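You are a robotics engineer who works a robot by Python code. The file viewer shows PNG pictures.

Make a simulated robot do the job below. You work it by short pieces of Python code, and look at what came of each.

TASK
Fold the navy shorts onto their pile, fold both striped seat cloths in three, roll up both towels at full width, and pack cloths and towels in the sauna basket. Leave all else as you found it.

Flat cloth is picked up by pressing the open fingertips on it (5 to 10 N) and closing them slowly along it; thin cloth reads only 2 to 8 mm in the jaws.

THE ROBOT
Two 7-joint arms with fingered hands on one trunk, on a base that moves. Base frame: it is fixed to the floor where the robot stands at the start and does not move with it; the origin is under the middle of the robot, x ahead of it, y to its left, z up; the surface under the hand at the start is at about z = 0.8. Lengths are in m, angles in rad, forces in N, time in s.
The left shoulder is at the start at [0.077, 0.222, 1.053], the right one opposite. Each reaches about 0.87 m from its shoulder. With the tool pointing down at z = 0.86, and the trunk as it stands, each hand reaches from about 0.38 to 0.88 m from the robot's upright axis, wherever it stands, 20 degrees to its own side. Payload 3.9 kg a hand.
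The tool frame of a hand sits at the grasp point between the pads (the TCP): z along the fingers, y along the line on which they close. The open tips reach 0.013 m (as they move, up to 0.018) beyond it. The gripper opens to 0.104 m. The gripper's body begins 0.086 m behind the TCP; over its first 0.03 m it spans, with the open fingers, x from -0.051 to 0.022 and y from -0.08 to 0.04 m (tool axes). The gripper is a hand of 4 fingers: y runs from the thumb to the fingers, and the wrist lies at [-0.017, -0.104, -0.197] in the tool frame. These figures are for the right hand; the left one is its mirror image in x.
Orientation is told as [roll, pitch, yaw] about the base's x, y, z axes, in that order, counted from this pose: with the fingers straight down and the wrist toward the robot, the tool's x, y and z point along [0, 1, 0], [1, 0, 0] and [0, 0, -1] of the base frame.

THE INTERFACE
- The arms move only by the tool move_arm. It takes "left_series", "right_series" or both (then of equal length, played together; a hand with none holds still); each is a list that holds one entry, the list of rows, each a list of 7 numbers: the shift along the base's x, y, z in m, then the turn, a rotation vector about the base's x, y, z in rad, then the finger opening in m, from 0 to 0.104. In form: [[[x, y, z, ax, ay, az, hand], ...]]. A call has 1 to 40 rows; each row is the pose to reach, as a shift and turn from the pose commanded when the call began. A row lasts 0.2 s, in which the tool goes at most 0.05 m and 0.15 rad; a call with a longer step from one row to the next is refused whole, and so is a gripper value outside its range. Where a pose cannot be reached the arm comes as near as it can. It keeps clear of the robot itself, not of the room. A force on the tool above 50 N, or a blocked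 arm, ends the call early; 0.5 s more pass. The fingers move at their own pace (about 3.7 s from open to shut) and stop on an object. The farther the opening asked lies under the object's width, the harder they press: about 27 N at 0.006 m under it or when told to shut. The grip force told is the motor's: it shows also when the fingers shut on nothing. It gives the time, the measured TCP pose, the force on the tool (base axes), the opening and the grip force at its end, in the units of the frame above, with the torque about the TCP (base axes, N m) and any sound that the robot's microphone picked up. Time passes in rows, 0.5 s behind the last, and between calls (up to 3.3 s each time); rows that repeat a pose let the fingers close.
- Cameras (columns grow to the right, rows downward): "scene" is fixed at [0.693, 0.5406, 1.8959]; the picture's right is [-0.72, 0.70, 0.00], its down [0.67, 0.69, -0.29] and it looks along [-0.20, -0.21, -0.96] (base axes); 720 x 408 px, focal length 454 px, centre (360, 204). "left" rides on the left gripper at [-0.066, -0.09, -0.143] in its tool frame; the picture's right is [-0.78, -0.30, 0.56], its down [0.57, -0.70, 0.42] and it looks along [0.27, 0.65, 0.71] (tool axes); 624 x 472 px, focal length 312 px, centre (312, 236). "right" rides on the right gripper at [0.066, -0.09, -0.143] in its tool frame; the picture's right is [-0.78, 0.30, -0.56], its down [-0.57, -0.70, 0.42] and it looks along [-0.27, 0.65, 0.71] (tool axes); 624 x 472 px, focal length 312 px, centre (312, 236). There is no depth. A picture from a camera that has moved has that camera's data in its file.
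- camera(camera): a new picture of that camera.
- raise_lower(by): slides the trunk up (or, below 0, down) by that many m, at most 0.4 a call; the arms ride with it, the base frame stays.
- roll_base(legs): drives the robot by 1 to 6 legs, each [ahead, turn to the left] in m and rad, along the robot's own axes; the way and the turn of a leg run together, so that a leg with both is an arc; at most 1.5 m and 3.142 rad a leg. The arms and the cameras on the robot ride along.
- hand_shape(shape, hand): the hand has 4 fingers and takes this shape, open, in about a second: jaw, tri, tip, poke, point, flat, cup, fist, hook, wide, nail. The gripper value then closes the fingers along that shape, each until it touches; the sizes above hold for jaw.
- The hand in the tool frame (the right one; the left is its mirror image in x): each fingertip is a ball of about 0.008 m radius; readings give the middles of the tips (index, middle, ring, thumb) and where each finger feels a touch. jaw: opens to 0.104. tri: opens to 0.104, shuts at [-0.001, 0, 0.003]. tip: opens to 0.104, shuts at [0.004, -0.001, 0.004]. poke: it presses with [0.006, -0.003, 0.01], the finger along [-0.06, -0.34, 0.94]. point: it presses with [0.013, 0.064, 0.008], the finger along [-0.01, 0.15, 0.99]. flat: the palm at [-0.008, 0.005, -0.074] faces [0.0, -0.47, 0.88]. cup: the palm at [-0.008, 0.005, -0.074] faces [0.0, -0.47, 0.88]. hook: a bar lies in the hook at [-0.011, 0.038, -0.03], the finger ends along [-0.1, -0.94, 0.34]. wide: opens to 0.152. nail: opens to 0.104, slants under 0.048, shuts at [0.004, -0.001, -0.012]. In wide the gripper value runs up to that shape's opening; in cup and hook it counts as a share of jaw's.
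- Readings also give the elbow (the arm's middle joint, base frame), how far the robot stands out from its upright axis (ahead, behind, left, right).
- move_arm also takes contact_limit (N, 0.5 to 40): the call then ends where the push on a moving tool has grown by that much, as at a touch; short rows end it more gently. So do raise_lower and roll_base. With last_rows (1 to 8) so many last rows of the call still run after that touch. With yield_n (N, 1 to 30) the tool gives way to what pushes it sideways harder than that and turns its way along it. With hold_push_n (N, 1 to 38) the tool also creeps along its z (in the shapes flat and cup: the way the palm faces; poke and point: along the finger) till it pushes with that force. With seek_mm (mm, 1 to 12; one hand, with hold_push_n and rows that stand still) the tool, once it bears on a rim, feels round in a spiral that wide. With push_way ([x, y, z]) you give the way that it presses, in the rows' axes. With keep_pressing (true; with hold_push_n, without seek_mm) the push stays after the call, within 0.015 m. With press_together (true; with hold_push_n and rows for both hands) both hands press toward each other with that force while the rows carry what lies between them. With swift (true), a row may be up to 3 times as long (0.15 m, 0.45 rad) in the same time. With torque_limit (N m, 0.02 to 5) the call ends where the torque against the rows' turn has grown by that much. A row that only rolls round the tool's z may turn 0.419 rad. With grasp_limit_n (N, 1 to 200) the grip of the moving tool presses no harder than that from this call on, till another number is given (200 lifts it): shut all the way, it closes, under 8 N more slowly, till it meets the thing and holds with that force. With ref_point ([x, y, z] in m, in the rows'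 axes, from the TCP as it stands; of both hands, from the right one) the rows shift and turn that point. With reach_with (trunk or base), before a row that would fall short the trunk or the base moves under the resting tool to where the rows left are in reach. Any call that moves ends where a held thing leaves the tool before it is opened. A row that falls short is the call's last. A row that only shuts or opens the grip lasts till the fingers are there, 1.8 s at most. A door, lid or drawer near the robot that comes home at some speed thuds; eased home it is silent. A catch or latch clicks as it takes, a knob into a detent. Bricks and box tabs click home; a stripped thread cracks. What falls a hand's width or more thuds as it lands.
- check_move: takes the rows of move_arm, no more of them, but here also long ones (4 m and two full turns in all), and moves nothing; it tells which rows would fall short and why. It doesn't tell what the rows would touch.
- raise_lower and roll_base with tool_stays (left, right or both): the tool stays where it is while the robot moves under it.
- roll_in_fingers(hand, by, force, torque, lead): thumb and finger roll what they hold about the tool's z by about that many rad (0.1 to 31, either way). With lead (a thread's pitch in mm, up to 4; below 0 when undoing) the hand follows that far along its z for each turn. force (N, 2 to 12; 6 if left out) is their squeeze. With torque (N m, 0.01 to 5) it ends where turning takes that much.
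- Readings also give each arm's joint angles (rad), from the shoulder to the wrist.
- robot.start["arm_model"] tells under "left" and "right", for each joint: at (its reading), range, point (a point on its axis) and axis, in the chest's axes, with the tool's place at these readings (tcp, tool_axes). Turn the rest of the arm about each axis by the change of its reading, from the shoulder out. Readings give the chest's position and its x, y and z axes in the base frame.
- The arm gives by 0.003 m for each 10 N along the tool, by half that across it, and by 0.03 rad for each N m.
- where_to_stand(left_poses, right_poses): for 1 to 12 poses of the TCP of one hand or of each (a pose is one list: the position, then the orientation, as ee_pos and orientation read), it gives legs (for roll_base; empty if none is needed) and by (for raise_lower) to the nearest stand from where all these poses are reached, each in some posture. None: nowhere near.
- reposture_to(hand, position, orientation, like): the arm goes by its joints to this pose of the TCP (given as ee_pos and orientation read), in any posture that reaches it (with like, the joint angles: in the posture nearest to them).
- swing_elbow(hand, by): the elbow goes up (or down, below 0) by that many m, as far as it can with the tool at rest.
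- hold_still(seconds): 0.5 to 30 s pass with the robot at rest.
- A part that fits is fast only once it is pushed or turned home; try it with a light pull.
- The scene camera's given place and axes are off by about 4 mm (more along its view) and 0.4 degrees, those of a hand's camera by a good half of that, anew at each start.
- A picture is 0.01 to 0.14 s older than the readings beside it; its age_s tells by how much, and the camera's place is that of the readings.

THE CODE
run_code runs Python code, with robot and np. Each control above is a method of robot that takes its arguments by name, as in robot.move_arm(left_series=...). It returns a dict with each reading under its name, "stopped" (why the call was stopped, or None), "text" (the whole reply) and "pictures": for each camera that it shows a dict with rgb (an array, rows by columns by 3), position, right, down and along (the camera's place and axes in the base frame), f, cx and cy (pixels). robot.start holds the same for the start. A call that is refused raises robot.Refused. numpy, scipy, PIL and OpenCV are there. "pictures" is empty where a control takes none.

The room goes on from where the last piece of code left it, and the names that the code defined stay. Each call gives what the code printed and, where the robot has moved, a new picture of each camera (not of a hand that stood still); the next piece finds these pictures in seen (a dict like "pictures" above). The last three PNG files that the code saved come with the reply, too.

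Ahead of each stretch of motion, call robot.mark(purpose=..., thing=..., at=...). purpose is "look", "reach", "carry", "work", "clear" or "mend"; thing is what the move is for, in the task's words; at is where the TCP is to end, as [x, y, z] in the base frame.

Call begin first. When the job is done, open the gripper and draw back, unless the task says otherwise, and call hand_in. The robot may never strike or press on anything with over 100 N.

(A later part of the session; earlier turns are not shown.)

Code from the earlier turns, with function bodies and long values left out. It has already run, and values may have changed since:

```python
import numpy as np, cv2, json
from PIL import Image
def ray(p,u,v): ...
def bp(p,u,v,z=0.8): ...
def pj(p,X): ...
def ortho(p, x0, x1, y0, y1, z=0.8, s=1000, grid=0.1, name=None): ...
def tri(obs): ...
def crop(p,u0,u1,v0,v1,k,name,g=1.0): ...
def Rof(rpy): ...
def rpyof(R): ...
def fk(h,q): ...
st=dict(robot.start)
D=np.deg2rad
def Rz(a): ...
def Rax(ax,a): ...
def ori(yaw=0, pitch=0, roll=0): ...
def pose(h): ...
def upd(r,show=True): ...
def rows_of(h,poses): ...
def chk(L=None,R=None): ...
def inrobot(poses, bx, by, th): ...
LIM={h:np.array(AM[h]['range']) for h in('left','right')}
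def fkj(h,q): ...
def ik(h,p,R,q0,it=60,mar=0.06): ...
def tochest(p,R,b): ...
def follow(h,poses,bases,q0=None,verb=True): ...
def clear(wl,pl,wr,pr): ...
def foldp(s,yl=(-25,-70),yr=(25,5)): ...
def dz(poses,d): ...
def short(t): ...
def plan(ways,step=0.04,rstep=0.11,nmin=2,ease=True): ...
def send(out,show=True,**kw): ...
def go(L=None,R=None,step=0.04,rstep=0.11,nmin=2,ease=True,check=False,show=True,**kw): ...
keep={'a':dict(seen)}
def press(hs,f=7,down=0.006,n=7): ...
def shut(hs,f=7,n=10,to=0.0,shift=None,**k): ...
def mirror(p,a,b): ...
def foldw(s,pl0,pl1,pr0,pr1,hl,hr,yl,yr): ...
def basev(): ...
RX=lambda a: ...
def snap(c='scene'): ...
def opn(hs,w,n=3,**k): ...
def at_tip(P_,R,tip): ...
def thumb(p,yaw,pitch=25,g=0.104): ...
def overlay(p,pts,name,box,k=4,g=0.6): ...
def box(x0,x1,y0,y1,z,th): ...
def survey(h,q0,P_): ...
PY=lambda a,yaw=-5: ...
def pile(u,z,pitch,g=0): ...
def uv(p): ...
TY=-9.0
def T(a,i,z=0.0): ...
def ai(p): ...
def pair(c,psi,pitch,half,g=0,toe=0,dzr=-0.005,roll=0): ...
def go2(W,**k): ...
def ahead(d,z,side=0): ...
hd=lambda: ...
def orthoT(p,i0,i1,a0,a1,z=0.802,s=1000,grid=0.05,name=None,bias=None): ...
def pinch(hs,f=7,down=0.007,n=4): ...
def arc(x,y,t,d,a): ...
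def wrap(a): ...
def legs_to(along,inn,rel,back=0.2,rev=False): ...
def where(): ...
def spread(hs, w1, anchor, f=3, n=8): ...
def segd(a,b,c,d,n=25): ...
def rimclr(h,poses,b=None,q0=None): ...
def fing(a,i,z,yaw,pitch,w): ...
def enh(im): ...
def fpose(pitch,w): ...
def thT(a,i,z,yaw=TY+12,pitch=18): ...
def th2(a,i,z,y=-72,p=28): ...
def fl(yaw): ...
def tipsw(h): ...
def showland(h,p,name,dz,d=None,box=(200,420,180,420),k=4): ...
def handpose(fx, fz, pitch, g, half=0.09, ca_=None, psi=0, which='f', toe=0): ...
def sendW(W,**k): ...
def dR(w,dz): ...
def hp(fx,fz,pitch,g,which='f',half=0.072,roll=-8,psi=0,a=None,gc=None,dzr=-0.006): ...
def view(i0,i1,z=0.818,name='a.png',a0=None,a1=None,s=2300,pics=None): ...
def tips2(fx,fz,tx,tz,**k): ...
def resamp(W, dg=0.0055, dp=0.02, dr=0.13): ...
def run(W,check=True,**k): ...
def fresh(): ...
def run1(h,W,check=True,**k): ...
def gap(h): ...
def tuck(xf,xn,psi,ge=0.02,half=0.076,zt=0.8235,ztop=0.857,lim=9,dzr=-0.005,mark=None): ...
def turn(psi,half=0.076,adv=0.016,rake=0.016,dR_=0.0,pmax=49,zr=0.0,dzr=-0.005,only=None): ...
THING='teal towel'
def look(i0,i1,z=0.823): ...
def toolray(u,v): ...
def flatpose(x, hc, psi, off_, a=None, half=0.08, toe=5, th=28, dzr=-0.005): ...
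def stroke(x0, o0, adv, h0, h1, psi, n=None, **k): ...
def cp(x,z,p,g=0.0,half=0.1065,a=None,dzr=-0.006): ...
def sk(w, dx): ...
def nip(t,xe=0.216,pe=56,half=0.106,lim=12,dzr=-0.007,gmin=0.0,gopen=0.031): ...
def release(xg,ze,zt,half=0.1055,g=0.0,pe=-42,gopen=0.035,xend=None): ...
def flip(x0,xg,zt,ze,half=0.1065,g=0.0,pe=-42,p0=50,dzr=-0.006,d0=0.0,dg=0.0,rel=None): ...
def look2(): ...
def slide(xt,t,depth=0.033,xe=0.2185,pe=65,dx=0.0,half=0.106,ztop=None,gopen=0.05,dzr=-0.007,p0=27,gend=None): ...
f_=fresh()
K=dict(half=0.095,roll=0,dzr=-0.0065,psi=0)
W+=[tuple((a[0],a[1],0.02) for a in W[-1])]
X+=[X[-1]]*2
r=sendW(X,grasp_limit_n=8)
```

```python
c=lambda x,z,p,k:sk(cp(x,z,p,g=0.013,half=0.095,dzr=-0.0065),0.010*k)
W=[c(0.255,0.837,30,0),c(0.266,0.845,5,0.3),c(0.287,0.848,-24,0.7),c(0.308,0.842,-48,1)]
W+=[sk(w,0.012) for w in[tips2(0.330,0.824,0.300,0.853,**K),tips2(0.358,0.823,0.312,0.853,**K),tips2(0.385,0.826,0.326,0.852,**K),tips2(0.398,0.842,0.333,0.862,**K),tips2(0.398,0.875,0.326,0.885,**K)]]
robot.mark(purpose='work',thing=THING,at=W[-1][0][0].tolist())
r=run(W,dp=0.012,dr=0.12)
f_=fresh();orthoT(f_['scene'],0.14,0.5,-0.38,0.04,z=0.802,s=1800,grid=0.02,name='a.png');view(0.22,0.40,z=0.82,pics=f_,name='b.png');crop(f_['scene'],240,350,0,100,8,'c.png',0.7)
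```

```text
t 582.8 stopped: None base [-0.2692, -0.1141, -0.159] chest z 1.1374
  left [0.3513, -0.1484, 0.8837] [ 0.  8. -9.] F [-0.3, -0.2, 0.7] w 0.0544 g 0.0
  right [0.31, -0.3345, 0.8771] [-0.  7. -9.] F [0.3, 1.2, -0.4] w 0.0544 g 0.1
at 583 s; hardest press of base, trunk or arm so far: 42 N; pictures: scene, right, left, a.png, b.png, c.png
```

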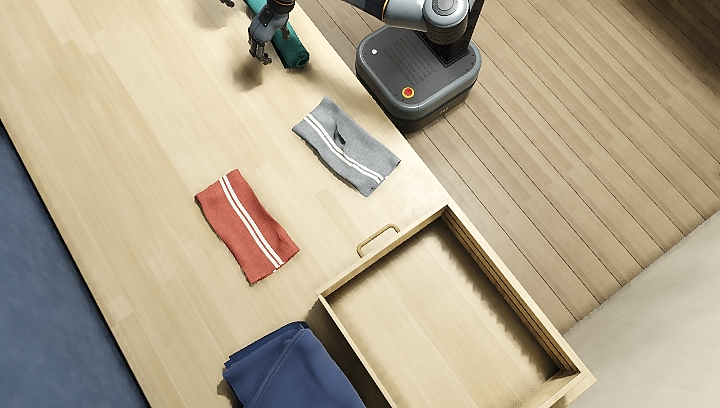

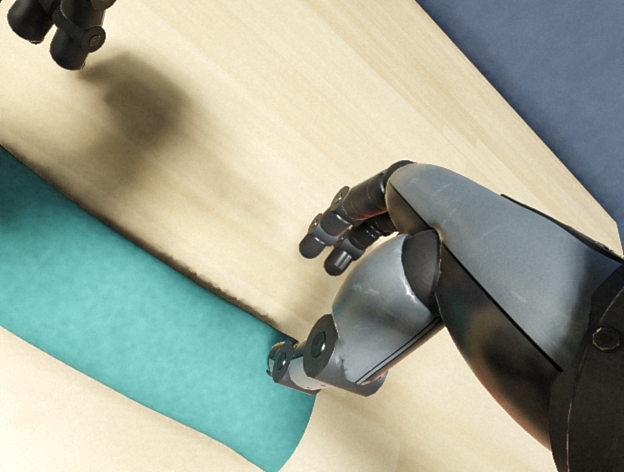

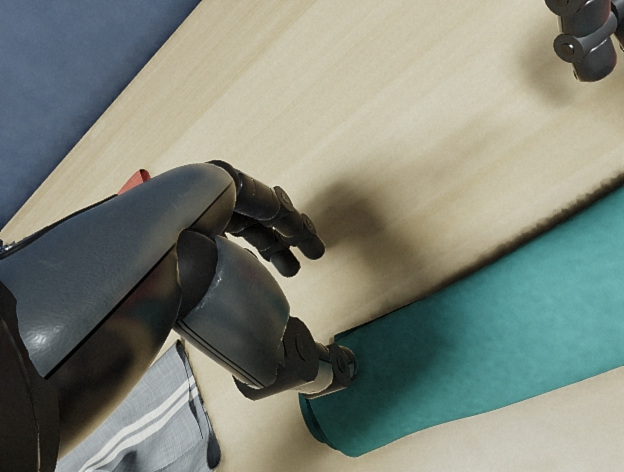

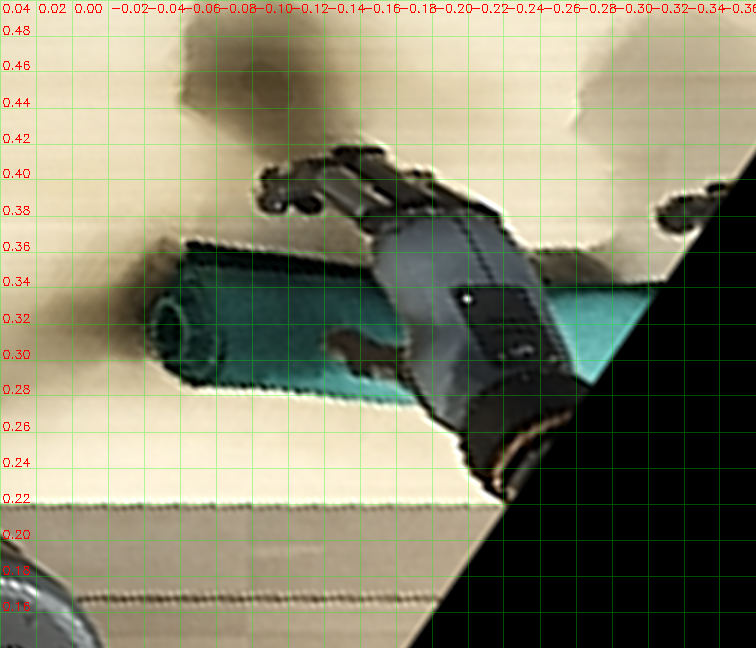

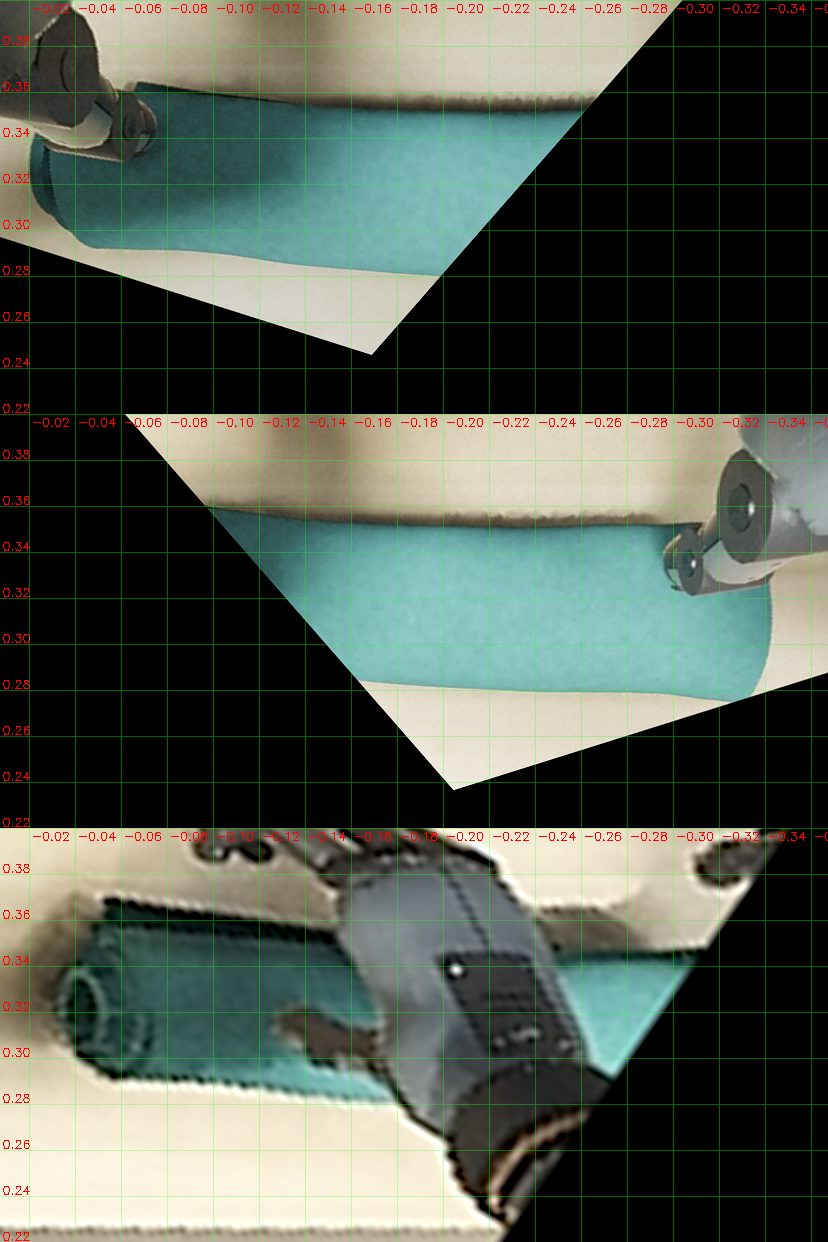

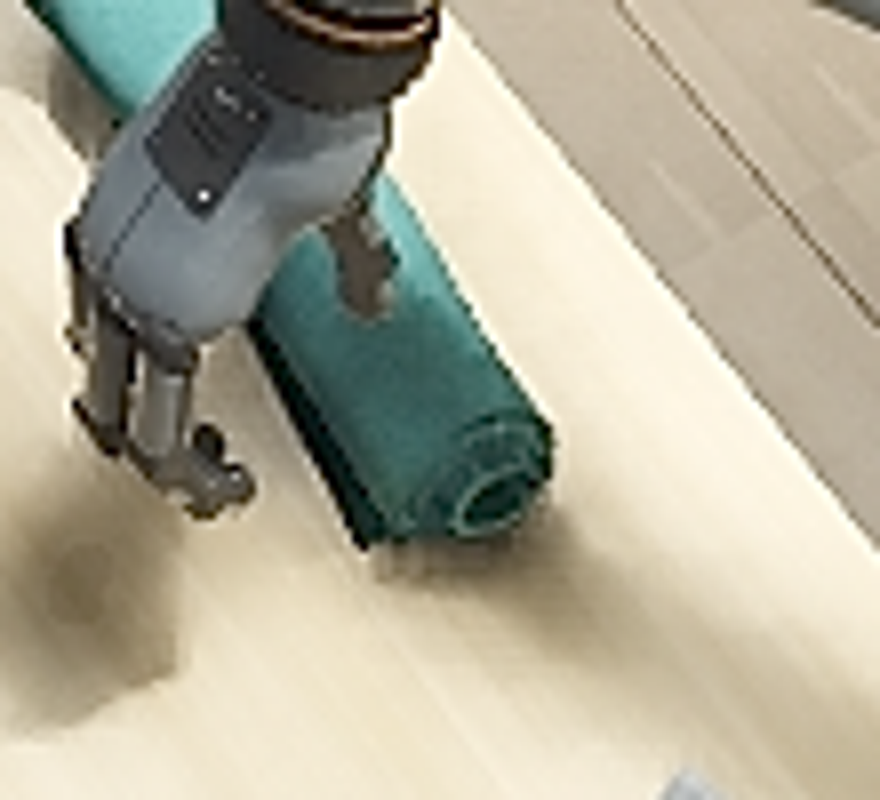

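```python
print(type(keep),[ (k,type(v), (list(v.keys()) if isinstance(v,dict) else None)) for k,v in keep.items()][-25:])
where();print(st['stands out'])
```

```text
<class 'dict'> [('a', <class 'dict'>, ['scene', 'right', 'left']), ('b', <class 'dict'>, ['scene', 'right', 'left']), ('c', <class 'dict'>, ['scene', 'right', 'left']), ('pile', <class 'dict'>, ['scene', 'right', 'left']), ('d', <class 'dict'>, ['scene', 'right', 'left']), ('e', <class 'dict'>, ['scene', 'right', 'left'])]
base [-0.155 -0.248] rel -0.1 chest 1.1374 elbows [0.21  0.086 1.092] [-0.564  0.051  1.092]
[0.69, 0.24, 0.43, 0.48]
at 583 s; hardest press of base, trunk or arm so far: 42 N; pictures: none, as the robot has not moved
```

```python
ims=[]
for k in keep:
    p=keep[k]['right'];print(k,ai(p['position']),ai(p['along']))
    ims.append(np.array(Image.fromarray(p['rgb']).resize((416,315))))
Image.fromarray(np.vstack([np.hstack(ims[:3]),np.hstack(ims[3:])])).save('a.png')
```

```text
a [0.161 0.491 1.177] [ 0.127  0.686 -0.717]
b [0.07  0.623 1.051] [ 0.182  0.727 -0.662]
c [-0.395  0.446  1.102] [-0.552  0.429 -0.715]
pile [0.642 0.574 1.138] [-0.158  0.797 -0.583]
d [-0.099  0.417  1.137] [-0.78   0.222 -0.585]
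e [-0.956  0.275  1.182] [-0.475  0.371 -0.798]
at 583 s; hardest press of base, trunk or arm so far: 42 N; pictures: a.png
```

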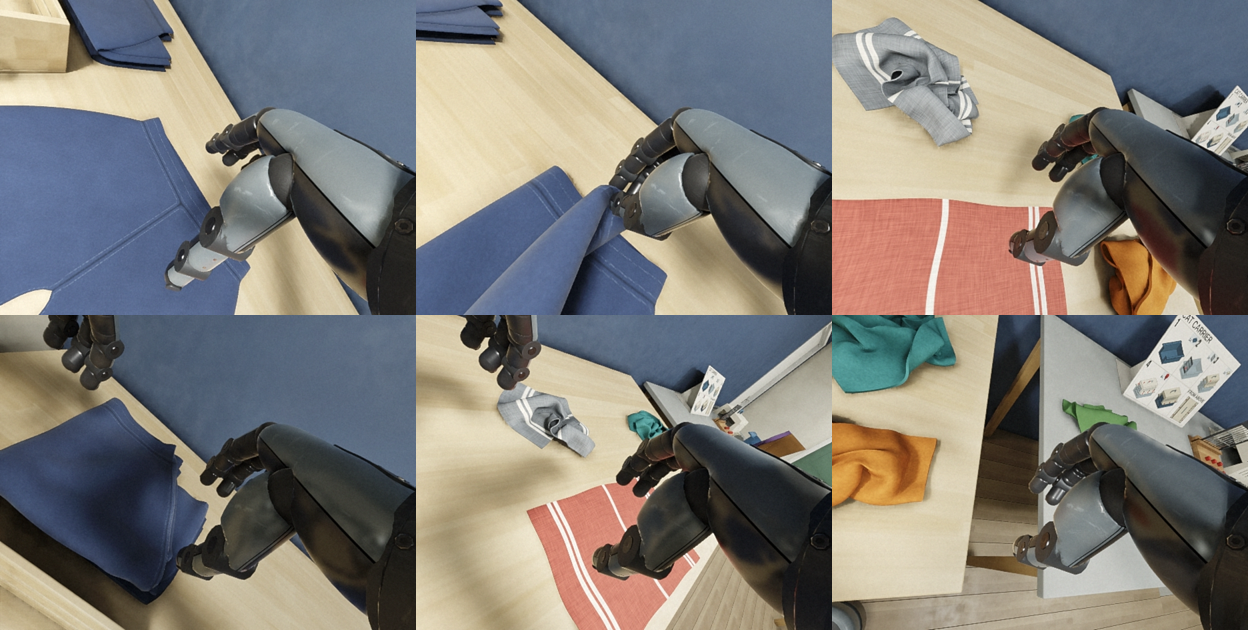

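```python
f_=fresh()
Image.fromarray(f_['scene']['rgb']).resize((1440,816),Image.BICUBIC).save('a.png')
Image.fromarray(np.hstack([f_['left']['rgb'],f_['right']['rgb']])).save('b.png')
print(where(), st['time'] if 'time' in st else None)
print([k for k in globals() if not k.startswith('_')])
```

```text
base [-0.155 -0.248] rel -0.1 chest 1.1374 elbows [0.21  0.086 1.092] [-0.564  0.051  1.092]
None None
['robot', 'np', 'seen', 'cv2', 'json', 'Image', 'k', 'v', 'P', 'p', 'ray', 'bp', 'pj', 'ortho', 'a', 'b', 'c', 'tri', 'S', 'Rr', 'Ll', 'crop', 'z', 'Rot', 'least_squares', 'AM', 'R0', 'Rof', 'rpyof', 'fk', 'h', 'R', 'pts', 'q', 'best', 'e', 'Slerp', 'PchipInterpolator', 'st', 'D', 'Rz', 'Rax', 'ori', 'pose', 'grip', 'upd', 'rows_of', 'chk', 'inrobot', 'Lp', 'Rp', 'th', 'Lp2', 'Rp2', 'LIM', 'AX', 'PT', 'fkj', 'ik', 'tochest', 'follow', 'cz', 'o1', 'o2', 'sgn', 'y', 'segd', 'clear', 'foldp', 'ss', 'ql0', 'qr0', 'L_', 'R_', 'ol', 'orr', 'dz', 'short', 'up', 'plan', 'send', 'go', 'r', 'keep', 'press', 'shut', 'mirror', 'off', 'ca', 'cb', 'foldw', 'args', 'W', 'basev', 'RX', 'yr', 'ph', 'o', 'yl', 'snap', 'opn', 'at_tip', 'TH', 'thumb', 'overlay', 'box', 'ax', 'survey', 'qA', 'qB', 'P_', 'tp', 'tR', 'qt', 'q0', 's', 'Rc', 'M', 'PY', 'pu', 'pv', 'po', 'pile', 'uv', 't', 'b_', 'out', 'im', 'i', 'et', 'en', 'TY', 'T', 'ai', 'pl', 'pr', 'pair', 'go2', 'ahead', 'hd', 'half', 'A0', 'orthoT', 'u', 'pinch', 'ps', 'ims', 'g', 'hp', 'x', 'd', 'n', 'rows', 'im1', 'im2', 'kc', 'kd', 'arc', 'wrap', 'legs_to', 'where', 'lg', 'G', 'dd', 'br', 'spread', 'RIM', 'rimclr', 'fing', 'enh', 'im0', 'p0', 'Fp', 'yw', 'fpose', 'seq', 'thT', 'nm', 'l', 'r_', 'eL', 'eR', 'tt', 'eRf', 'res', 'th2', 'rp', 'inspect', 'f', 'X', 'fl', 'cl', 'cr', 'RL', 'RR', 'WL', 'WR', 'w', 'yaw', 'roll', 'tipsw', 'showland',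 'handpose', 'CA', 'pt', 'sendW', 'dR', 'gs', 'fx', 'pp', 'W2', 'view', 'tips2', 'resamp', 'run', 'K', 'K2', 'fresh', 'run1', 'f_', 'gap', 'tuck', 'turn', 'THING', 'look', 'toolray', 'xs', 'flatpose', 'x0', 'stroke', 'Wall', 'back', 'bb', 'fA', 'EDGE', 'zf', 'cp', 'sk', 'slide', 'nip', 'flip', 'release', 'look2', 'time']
at 583 s; hardest press of base, trunk or arm so far: 42 N; pictures: a.png, b.png
```

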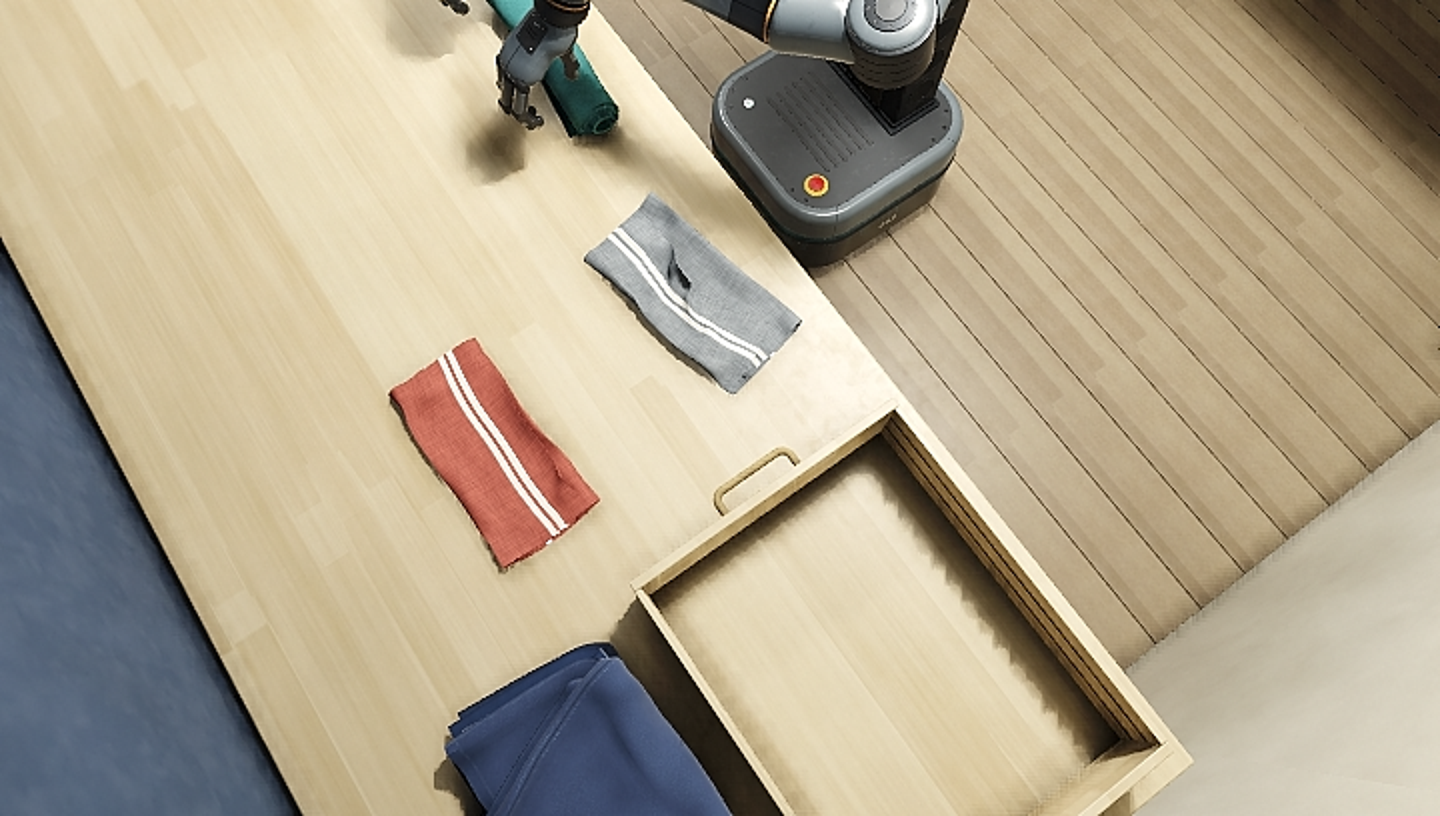

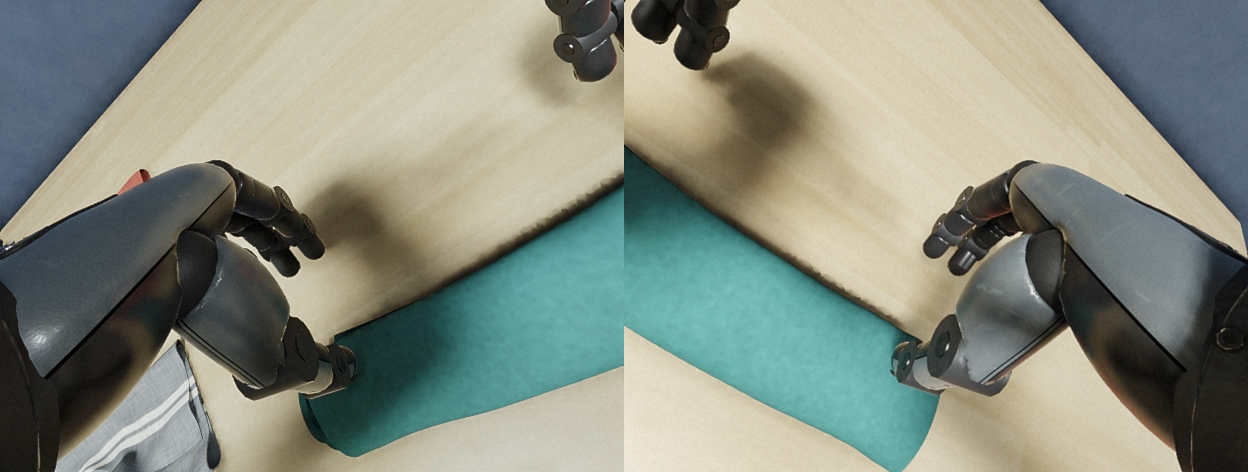

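```python
def orangeness(im):
    im=im.astype(float);return ((im[...,0]>150)&(im[...,0]-im[...,2]>110)&(im[...,1]>70)&(im[...,0]-im[...,1]>40)).sum()
cands=[]
def walk(name,o,d=0):
    if isinstance(o,dict):
        if 'rgb' in o and 'position' in o:
            cands.append((orangeness(o['rgb']),name,o));return
        if d<3:
            for k_,v_ in o.items():
                if isinstance(v_,(dict,list,tuple)):walk(name+'/'+str(k_),v_,d+1)
    elif isinstance(o,(list,tuple)) and d<3 and len(o)<20:
        for i_,v_ in enumerate(o):
            if isinstance(v_,(dict,list,tuple)):walk(name+'/'+str(i_),v_,d+1)
for k_ in list(globals().keys()):
    if k_ in('cands','robot') or k_.startswith('_'):continue
    walk(k_,globals()[k_])
walk('start',robot.start)
cands.sort(key=lambda c:-c[0])
print([(c[0],c[1]) for c in cands[:10]])
Image.fromarray(np.hstack([c[2]['rgb'] for c in cands[:2] if c[2]['rgb'].shape==cands[0][2]['rgb'].shape])).save('a.png')
crop(f_['scene'],270,420,85,210,6,'b.png')
```

```text
[(np.int64(17175), 'keep/e/left'), (np.int64(13475), 'p'), (np.int64(13475), 'keep/e/right'), (np.int64(5783), 'keep/c/right'), (np.int64(5783), 'kc/right'), (np.int64(1688), 'keep/c/left'), (np.int64(1688), 'kc/left'), (np.int64(1109), 'Ll'), (np.int64(592), 'keep/pile/scene'), (np.int64(264), 'keep/c/scene')]
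at 583 s; hardest press of base, trunk or arm so far: 42 N; pictures: a.png, b.png
```

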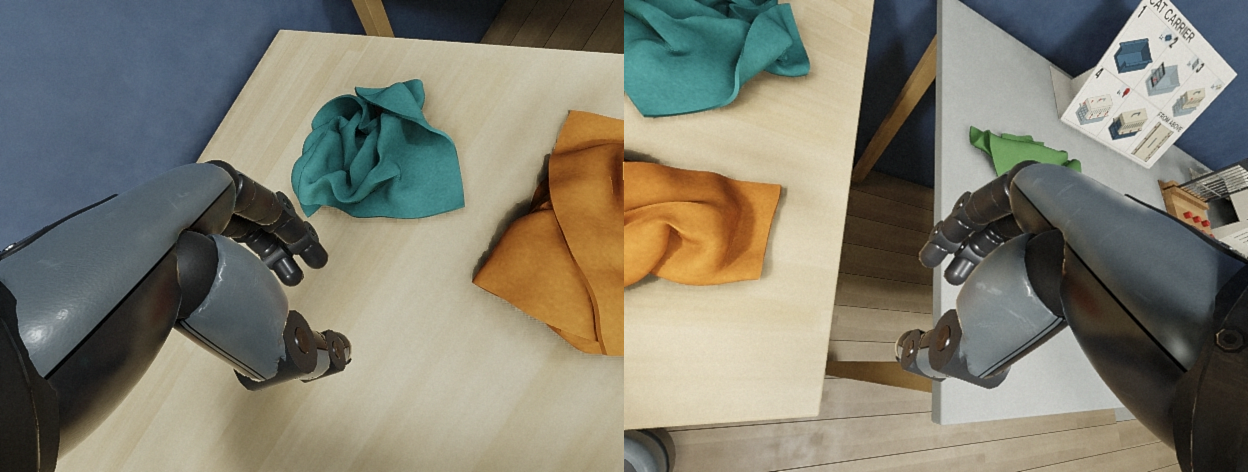

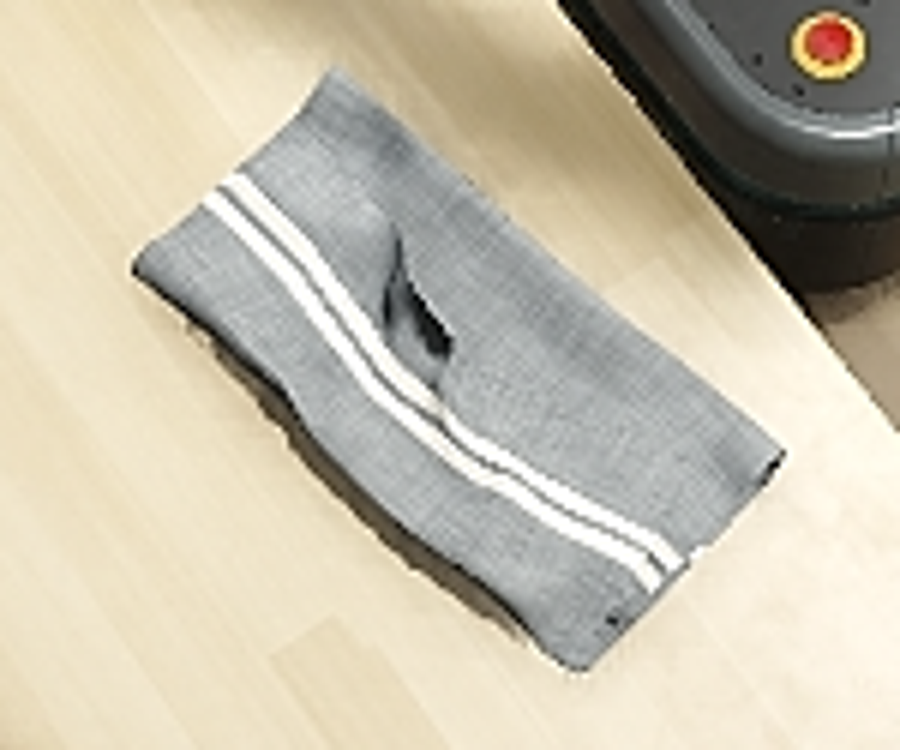

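```python
e=keep['e']
a=orthoT(e['left'],0.2,0.6,-1.06,-0.62,z=0.812,s=1600,grid=0.05)
b=orthoT(e['right'],0.2,0.6,-1.06,-0.62,z=0.812,s=1600,grid=0.05)
Image.fromarray(np.hstack([a,b])).save('a.png')
crop(e['left'],430,624,80,380,4,'b.png',0.8)
crop(e['right'],0,200,130,320,4,'c.png',0.8)
print(ai(e['left']['position']),ai(e['right']['position']))
```

```text
[-0.697  0.394  1.185] [-0.956  0.275  1.182]
at 583 s; hardest press of base, trunk or arm so far: 42 N; pictures: a.png, b.png, c.png
```

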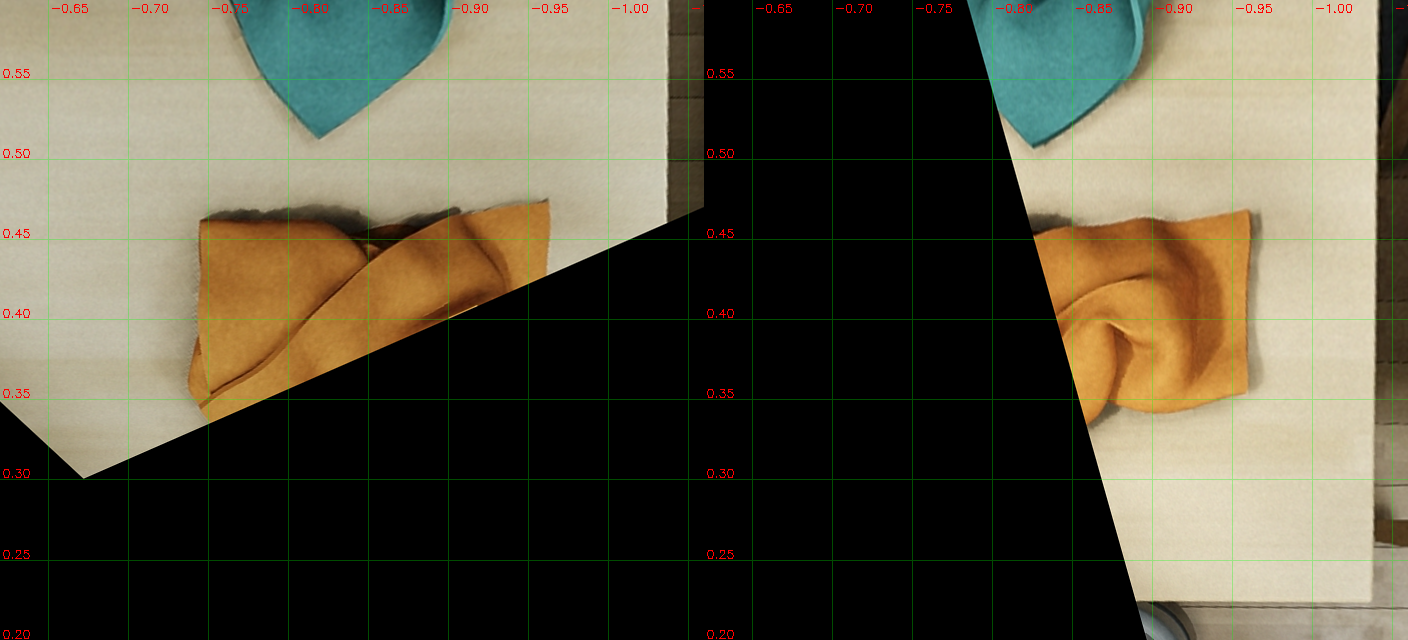

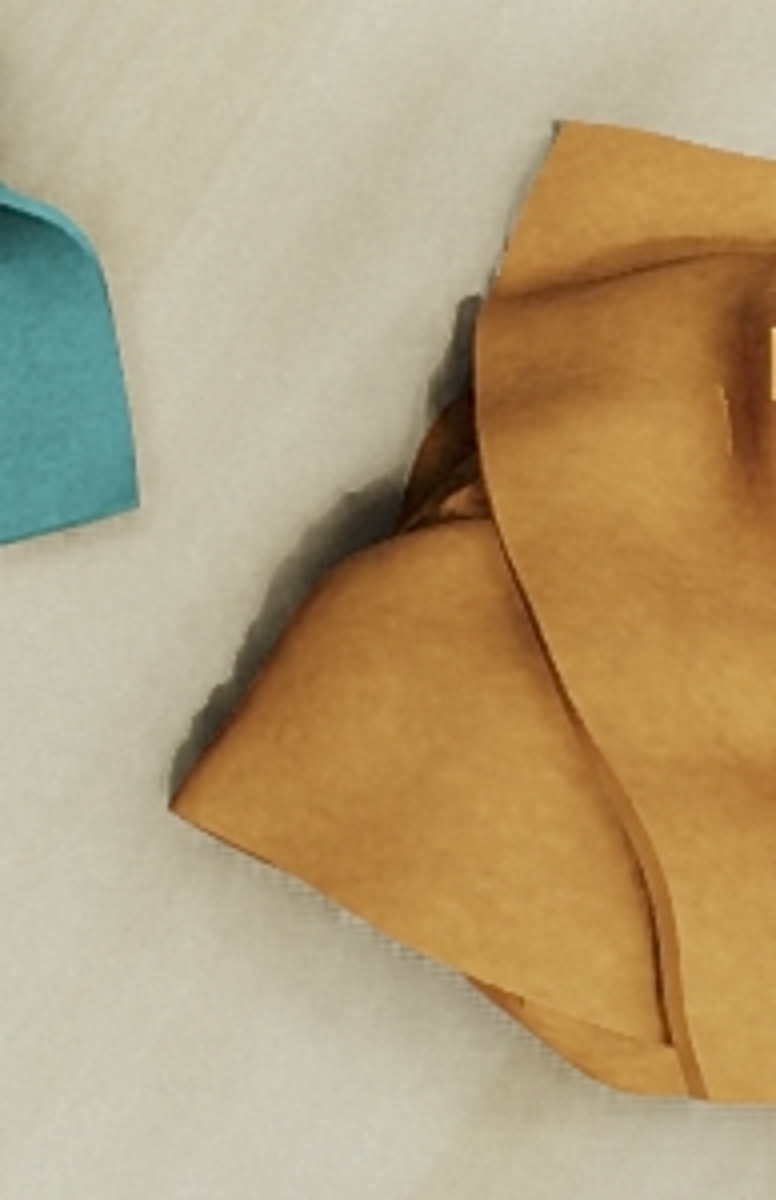

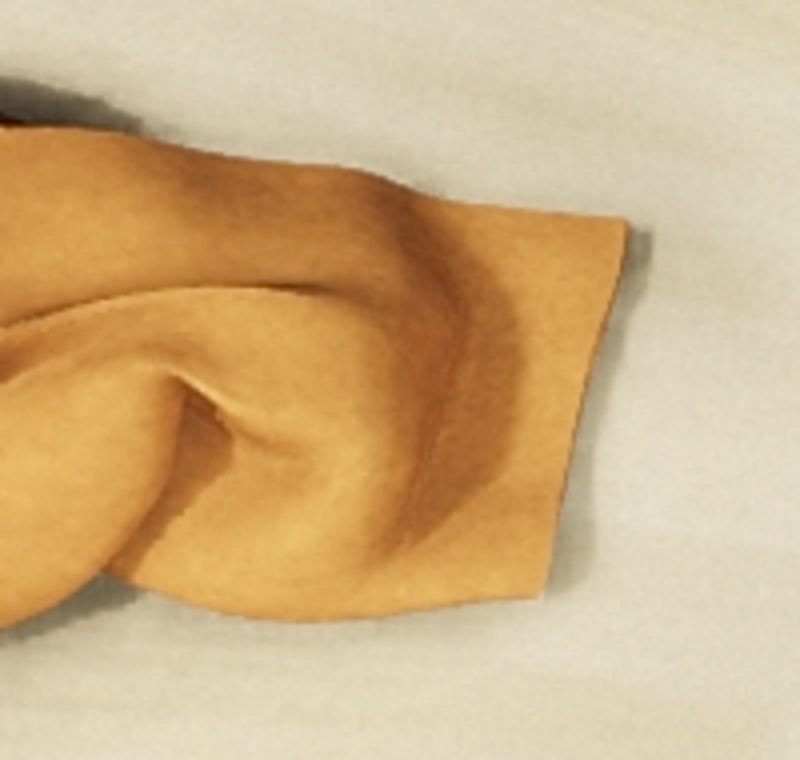

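```python
def campose(h,p,R):
    s=1 if h=='left' else -1
    pos=np.array([-0.066*s,-0.09,-0.143]);rt=np.array([-0.78,-0.30*s,0.56*s]);dn=np.array([0.57*s,-0.70,0.42]);al=np.array([0.27*s,0.65,0.71])
    return dict(position=p+R@pos,right=R@rt,down=R@dn,along=R@al,f=312,cx=312,cy=236)
B=np.r_[T(-0.70,-0.235)[:2],D(TY),1.137]
heap=[T(-0.74,0.46,.82),T(-0.74,0.3,.82),T(-0.85,0.28,.82),T(-0.958,0.355,.81),T(-0.963,0.472,.805),T(-0.85,0.46,.82)]
for h,c in(('left',(T(-0.64,0.30,1.0),-10,-10)),('left',(T(-0.66,0.28,1.0),-15,-15)),('left',(T(-0.66,0.3,1.02),-25,-15)),('right',(T(-0.96,0.36,1.0),20,-15)),('right',(T(-0.95,0.40,1.0),30,-15)),('right',(T(-0.97,0.42,0.98),50,-10))):
    R=ori(TY+c[1],c[2]);cam=campose(h,c[0],R)
    print(h,ai(c[0]),c[1:],pj(cam,np.array(heap)).round(0).astype(int).tolist())
W=[(T(-0.95,0.40,1.0),ori(TY+30,-15),0.04),(T(-0.945,0.44,0.9),ori(TY+60,-5),0.04),(T(-0.937,0.445,0.815),ori(TY+80,0),0.04),(T(-0.9,0.42,1.05),ori(TY+50,15),0.04),(T(-0.8,0.42,1.35),ori(TY+20,40),0.04)]
o=follow('right',W,B)
for q,e,w in o:print(ai(w[3]),ai(w[5]))
print(LIM['right'].round(2).tolist(),st['trunk travel left (down, up)'],st['stands out'])
```

```text
left [-0.64  0.3   1.  ] (-10, -10) [[373, 168], [476, 254], [593, 185], [607, 67], [508, 32], [440, 101]]
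left [-0.66  0.28  1.  ] (-15, -15) [[330, 164], [429, 238], [524, 166], [530, 56], [443, 25], [387, 95]]
left [-0.66  0.3   1.02] (-25, -15) [[327, 190], [435, 247], [510, 167], [494, 69], [409, 52], [370, 120]]
right [-0.96  0.36  1.  ] (20, -15) [[185, 101], [27, 158], [85, 270], [225, 309], [301, 252], [243, 179]]
right [-0.95  0.4   1.  ] (30, -15) [[195, 119], [22, 156], [53, 275], [193, 337], [287, 286], [239, 204]]
right [-0.97  0.42  0.98] (50, -10) [[235, 122], [68, 97], [41, 206], [153, 320], [271, 304], [249, 205]]
r [ 0.247 -1.001  1.   ] err 0.000 [ 1.23  1.19 -0.98  1.63  1.54 -1.33  0.17] elb [-0.13 -1.13  1.16] wr [ 0.21 -1.03  1.22]
r [ 0.287 -1.002  0.9  ] err 0.000 [ 1.09  1.02 -0.94  1.33  1.73 -1.15 -0.62] elb [-0.11 -1.11  1.11] wr [ 0.25 -1.08  1.1 ]
r [ 0.293 -0.995  0.815] err 0.000 [ 1.07  0.77 -0.9   0.92  1.86 -1.26 -1.23] elb [-0.07 -1.06  1.07] wr [ 0.28 -1.1   1.01]
r [ 0.275 -0.955  1.05 ] err 0.000 [ 1.06  1.3  -0.78  1.73  1.82 -0.9  -0.27] elb [-0.17 -1.15  1.15] wr [ 0.17 -1.07  1.21]
r [ 0.29  -0.856  1.35 ] err 0.000 [ 1.56  1.2  -0.84  1.86  1.03 -1.    0.86] elb [-0.12 -1.11  1.24] wr [ 0.09 -0.91  1.43]
[-1.135  0.048  1.163] [-0.99   0.365  1.217]
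[-1.112  0.068  1.11 ] [-1.029  0.411  1.105]
[-1.06   0.097  1.072] [-1.043  0.443  1.012]
[-1.162  0.015  1.153] [-1.028  0.335  1.213]
[-1.116  0.052  1.237] [-0.887  0.232  1.433]
[[-1.15, 2.97], [-0.4, 2.57], [-2.57, 2.57], [0.03, 2.51], [-2.86, 2.86], [-2.01, 2.01], [-3.0, 3.0]] [-0.59, 0.35] [0.69, 0.24, 0.43, 0.48]
at 583 s; hardest press of base, trunk or arm so far: 42 N; pictures: none, as the robot has not moved
```

```python
print([ai(bp(keep['e']['right'],u,v,z)) for u,v,z in((536,182,0.8),(548,205,0.8),(580,172,0.85),(347,127,0.81),(456,165,0.81),(437,120,0.8))])
THING='orange towel'
robot.mark(purpose='clear',thing='teal towel',at=T(-0.115,0.287,1.0).tolist())
r=go(L=[(T(-0.095,0.355,0.94),ori(TY-4,-10),0.05),(T(-0.115,0.287,1.0),ori(TY-12,-12),0.05)],
     R=[(T(-0.30,0.362,0.94),ori(TY+8,-10),0.045),(T(-0.405,0.387,1.0),ori(TY+30,-15),0.034)],check=True)
if r and not r['stopped']:
    x,y,t=st['robot x, y, heading'];G=T(-0.70,-0.235)[:2];d=G-[x,y];br=np.arctan2(d[1],d[0])
    lg=[[0,float(wrap(br-t))],[float(np.linalg.norm(d)),0],[0,float(wrap(D(TY)-br))]];print(lg)
    robot.mark(purpose='reach',thing=THING,at=T(-0.95,0.40,1.0).tolist())
    r=upd(robot.roll_base(legs=lg));where()
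    f_=fresh();keep['o1']=f_
    a=orthoT(f_['left'],0.2,0.6,-1.06,-0.62,z=0.812,s=1600,grid=0.05)
    b=orthoT(f_['right'],0.2,0.6,-1.06,-0.62,z=0.812,s=1600,grid=0.05)
    Image.fromarray(np.hstack([a,b])).save('a.png')
```

```text
[array([-2.035,  0.819,  0.8  ]), array([-2.072,  0.745,  0.8  ]), array([-2.288,  0.916,  0.85 ]), array([-1.254,  0.687,  0.81 ]), array([-1.586,  0.719,  0.81 ]), array([-1.558,  0.853,  0.8  ])]
t 584.4 stopped: None base [-0.2692, -0.1141, -0.159] chest z 1.1365
  left [0.2659, -0.158, 0.9994] [  0.  12. -21.] F [0.0, 0.0, 0.7] w 0.0502 g 0.1
  right [0.3186, -0.461, 0.9998] [ 0. 15. 21.] F [0.3, 0.7, -0.5] w 0.0355 g 4.0
[[0, -1.544471391238367], [0.5456352792846152, 0], [0, 1.5463917585588778]]
t 595.1 stopped: None base [-0.3265, -0.6626, -0.161] chest z 1.1365
  left [0.2117, -0.712, 0.9992] [ -0.  12. -21.] F [-0.2, 0.0, 0.7] w 0.0502 g 0.1
  right [0.2633, -1.0137, 0.9989] [ 0. 15. 21.] F [0.8, 0.7, -0.1] w 0.0349 g 0.0
base [-0.706 -0.219] rel -0.2 chest 1.1365 elbows [-0.327  0.115  1.143] [-1.143  0.066  1.156]
at 595 s; hardest press of base, trunk or arm so far: 42 N; pictures: scene, right, left, a.png
```

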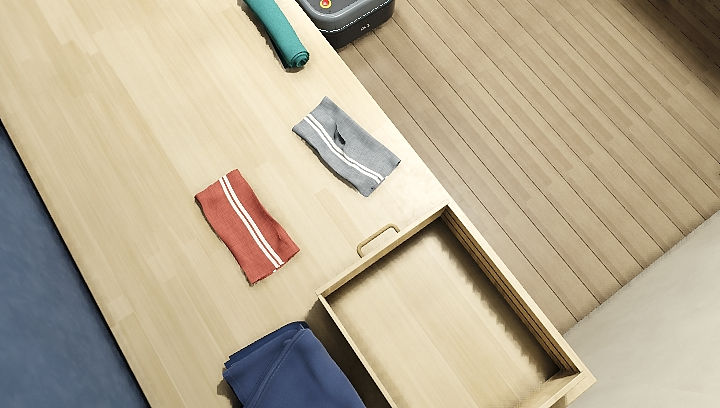

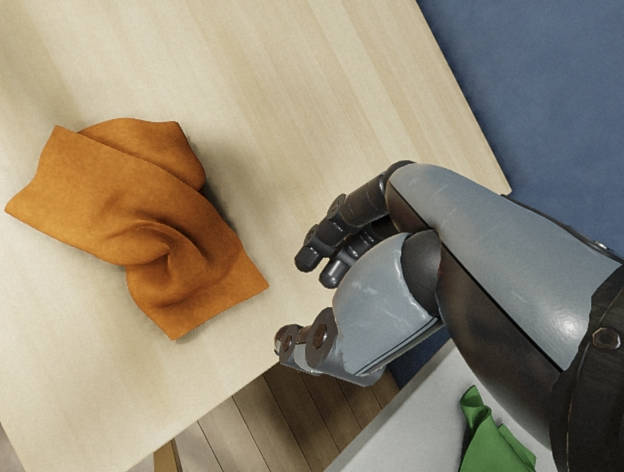

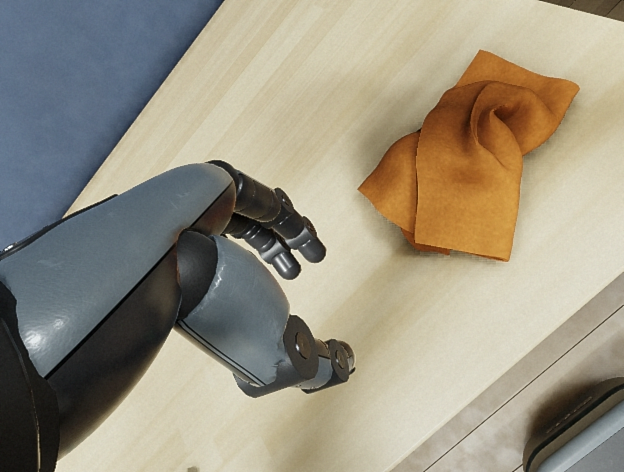

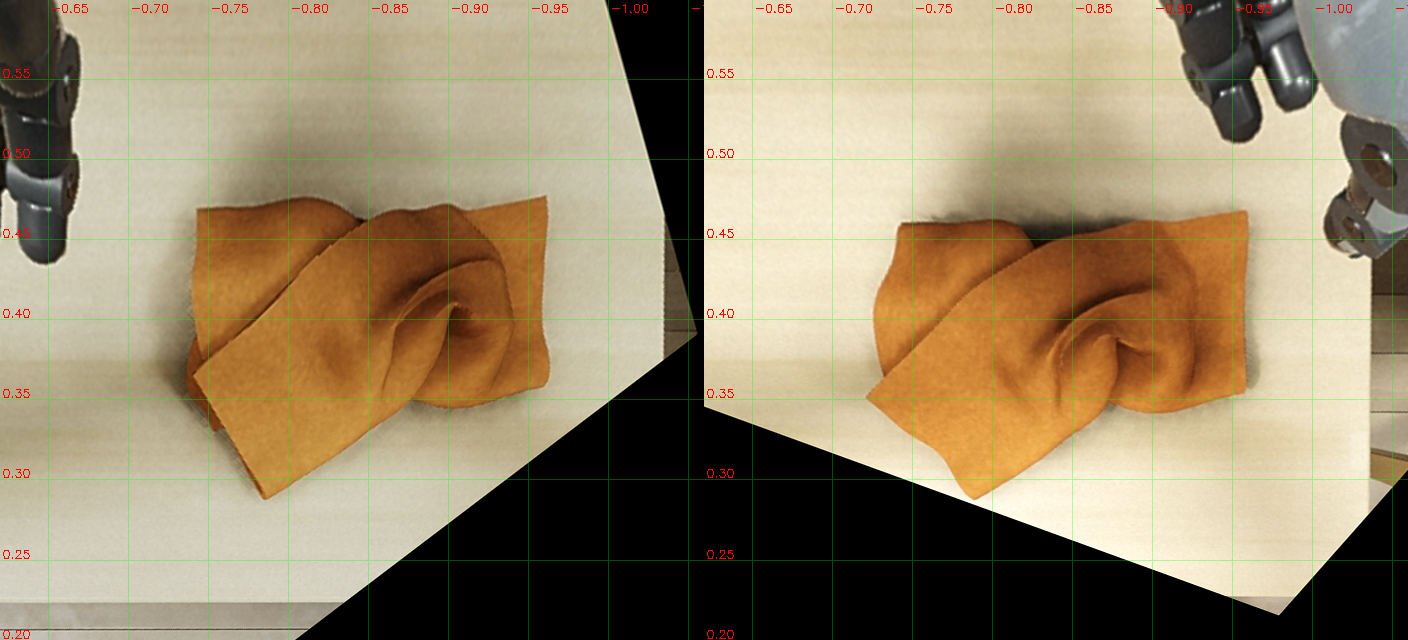

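```python
crop(f_['left'],340,600,30,280,5,'a.png',0.8)
crop(f_['right'],0,280,100,350,5,'b.png',0.8)
l,r_=f_['left'],f_['right']
for nm,a,b in(('D1',(480.5,49.5),(269,286.5)),('F',(579,88),(174,341)),('D2',(415,243),(55.5,124.5)),('G',(509,261.5),(5,210)),('H',(358,189),(177,122))):
    X,e=tri([(l,*a),(r_,*b)]);print(nm,ai(X),e)
```

```text
D1 [-0.959  0.468  0.818] [array([2.9, 0.4]), array([ 1.7, -2.3])]
F [-0.96   0.357  0.814] [array([ 1.5, -0. ]), array([ 0.8, -1. ])]
D2 [-0.74   0.352  0.844] [array([1.6, 0.5]), array([ 1.4, -1.3])]
G [-0.787  0.287  0.806] [array([-0.1, -0.1]), array([-0.2,  0.1])]
H [-0.745  0.461  0.817] [array([2.3, 0.8]), array([ 1.7, -2. ])]
at 595 s; hardest press of base, trunk or arm so far: 42 N; pictures: a.png, b.png
```

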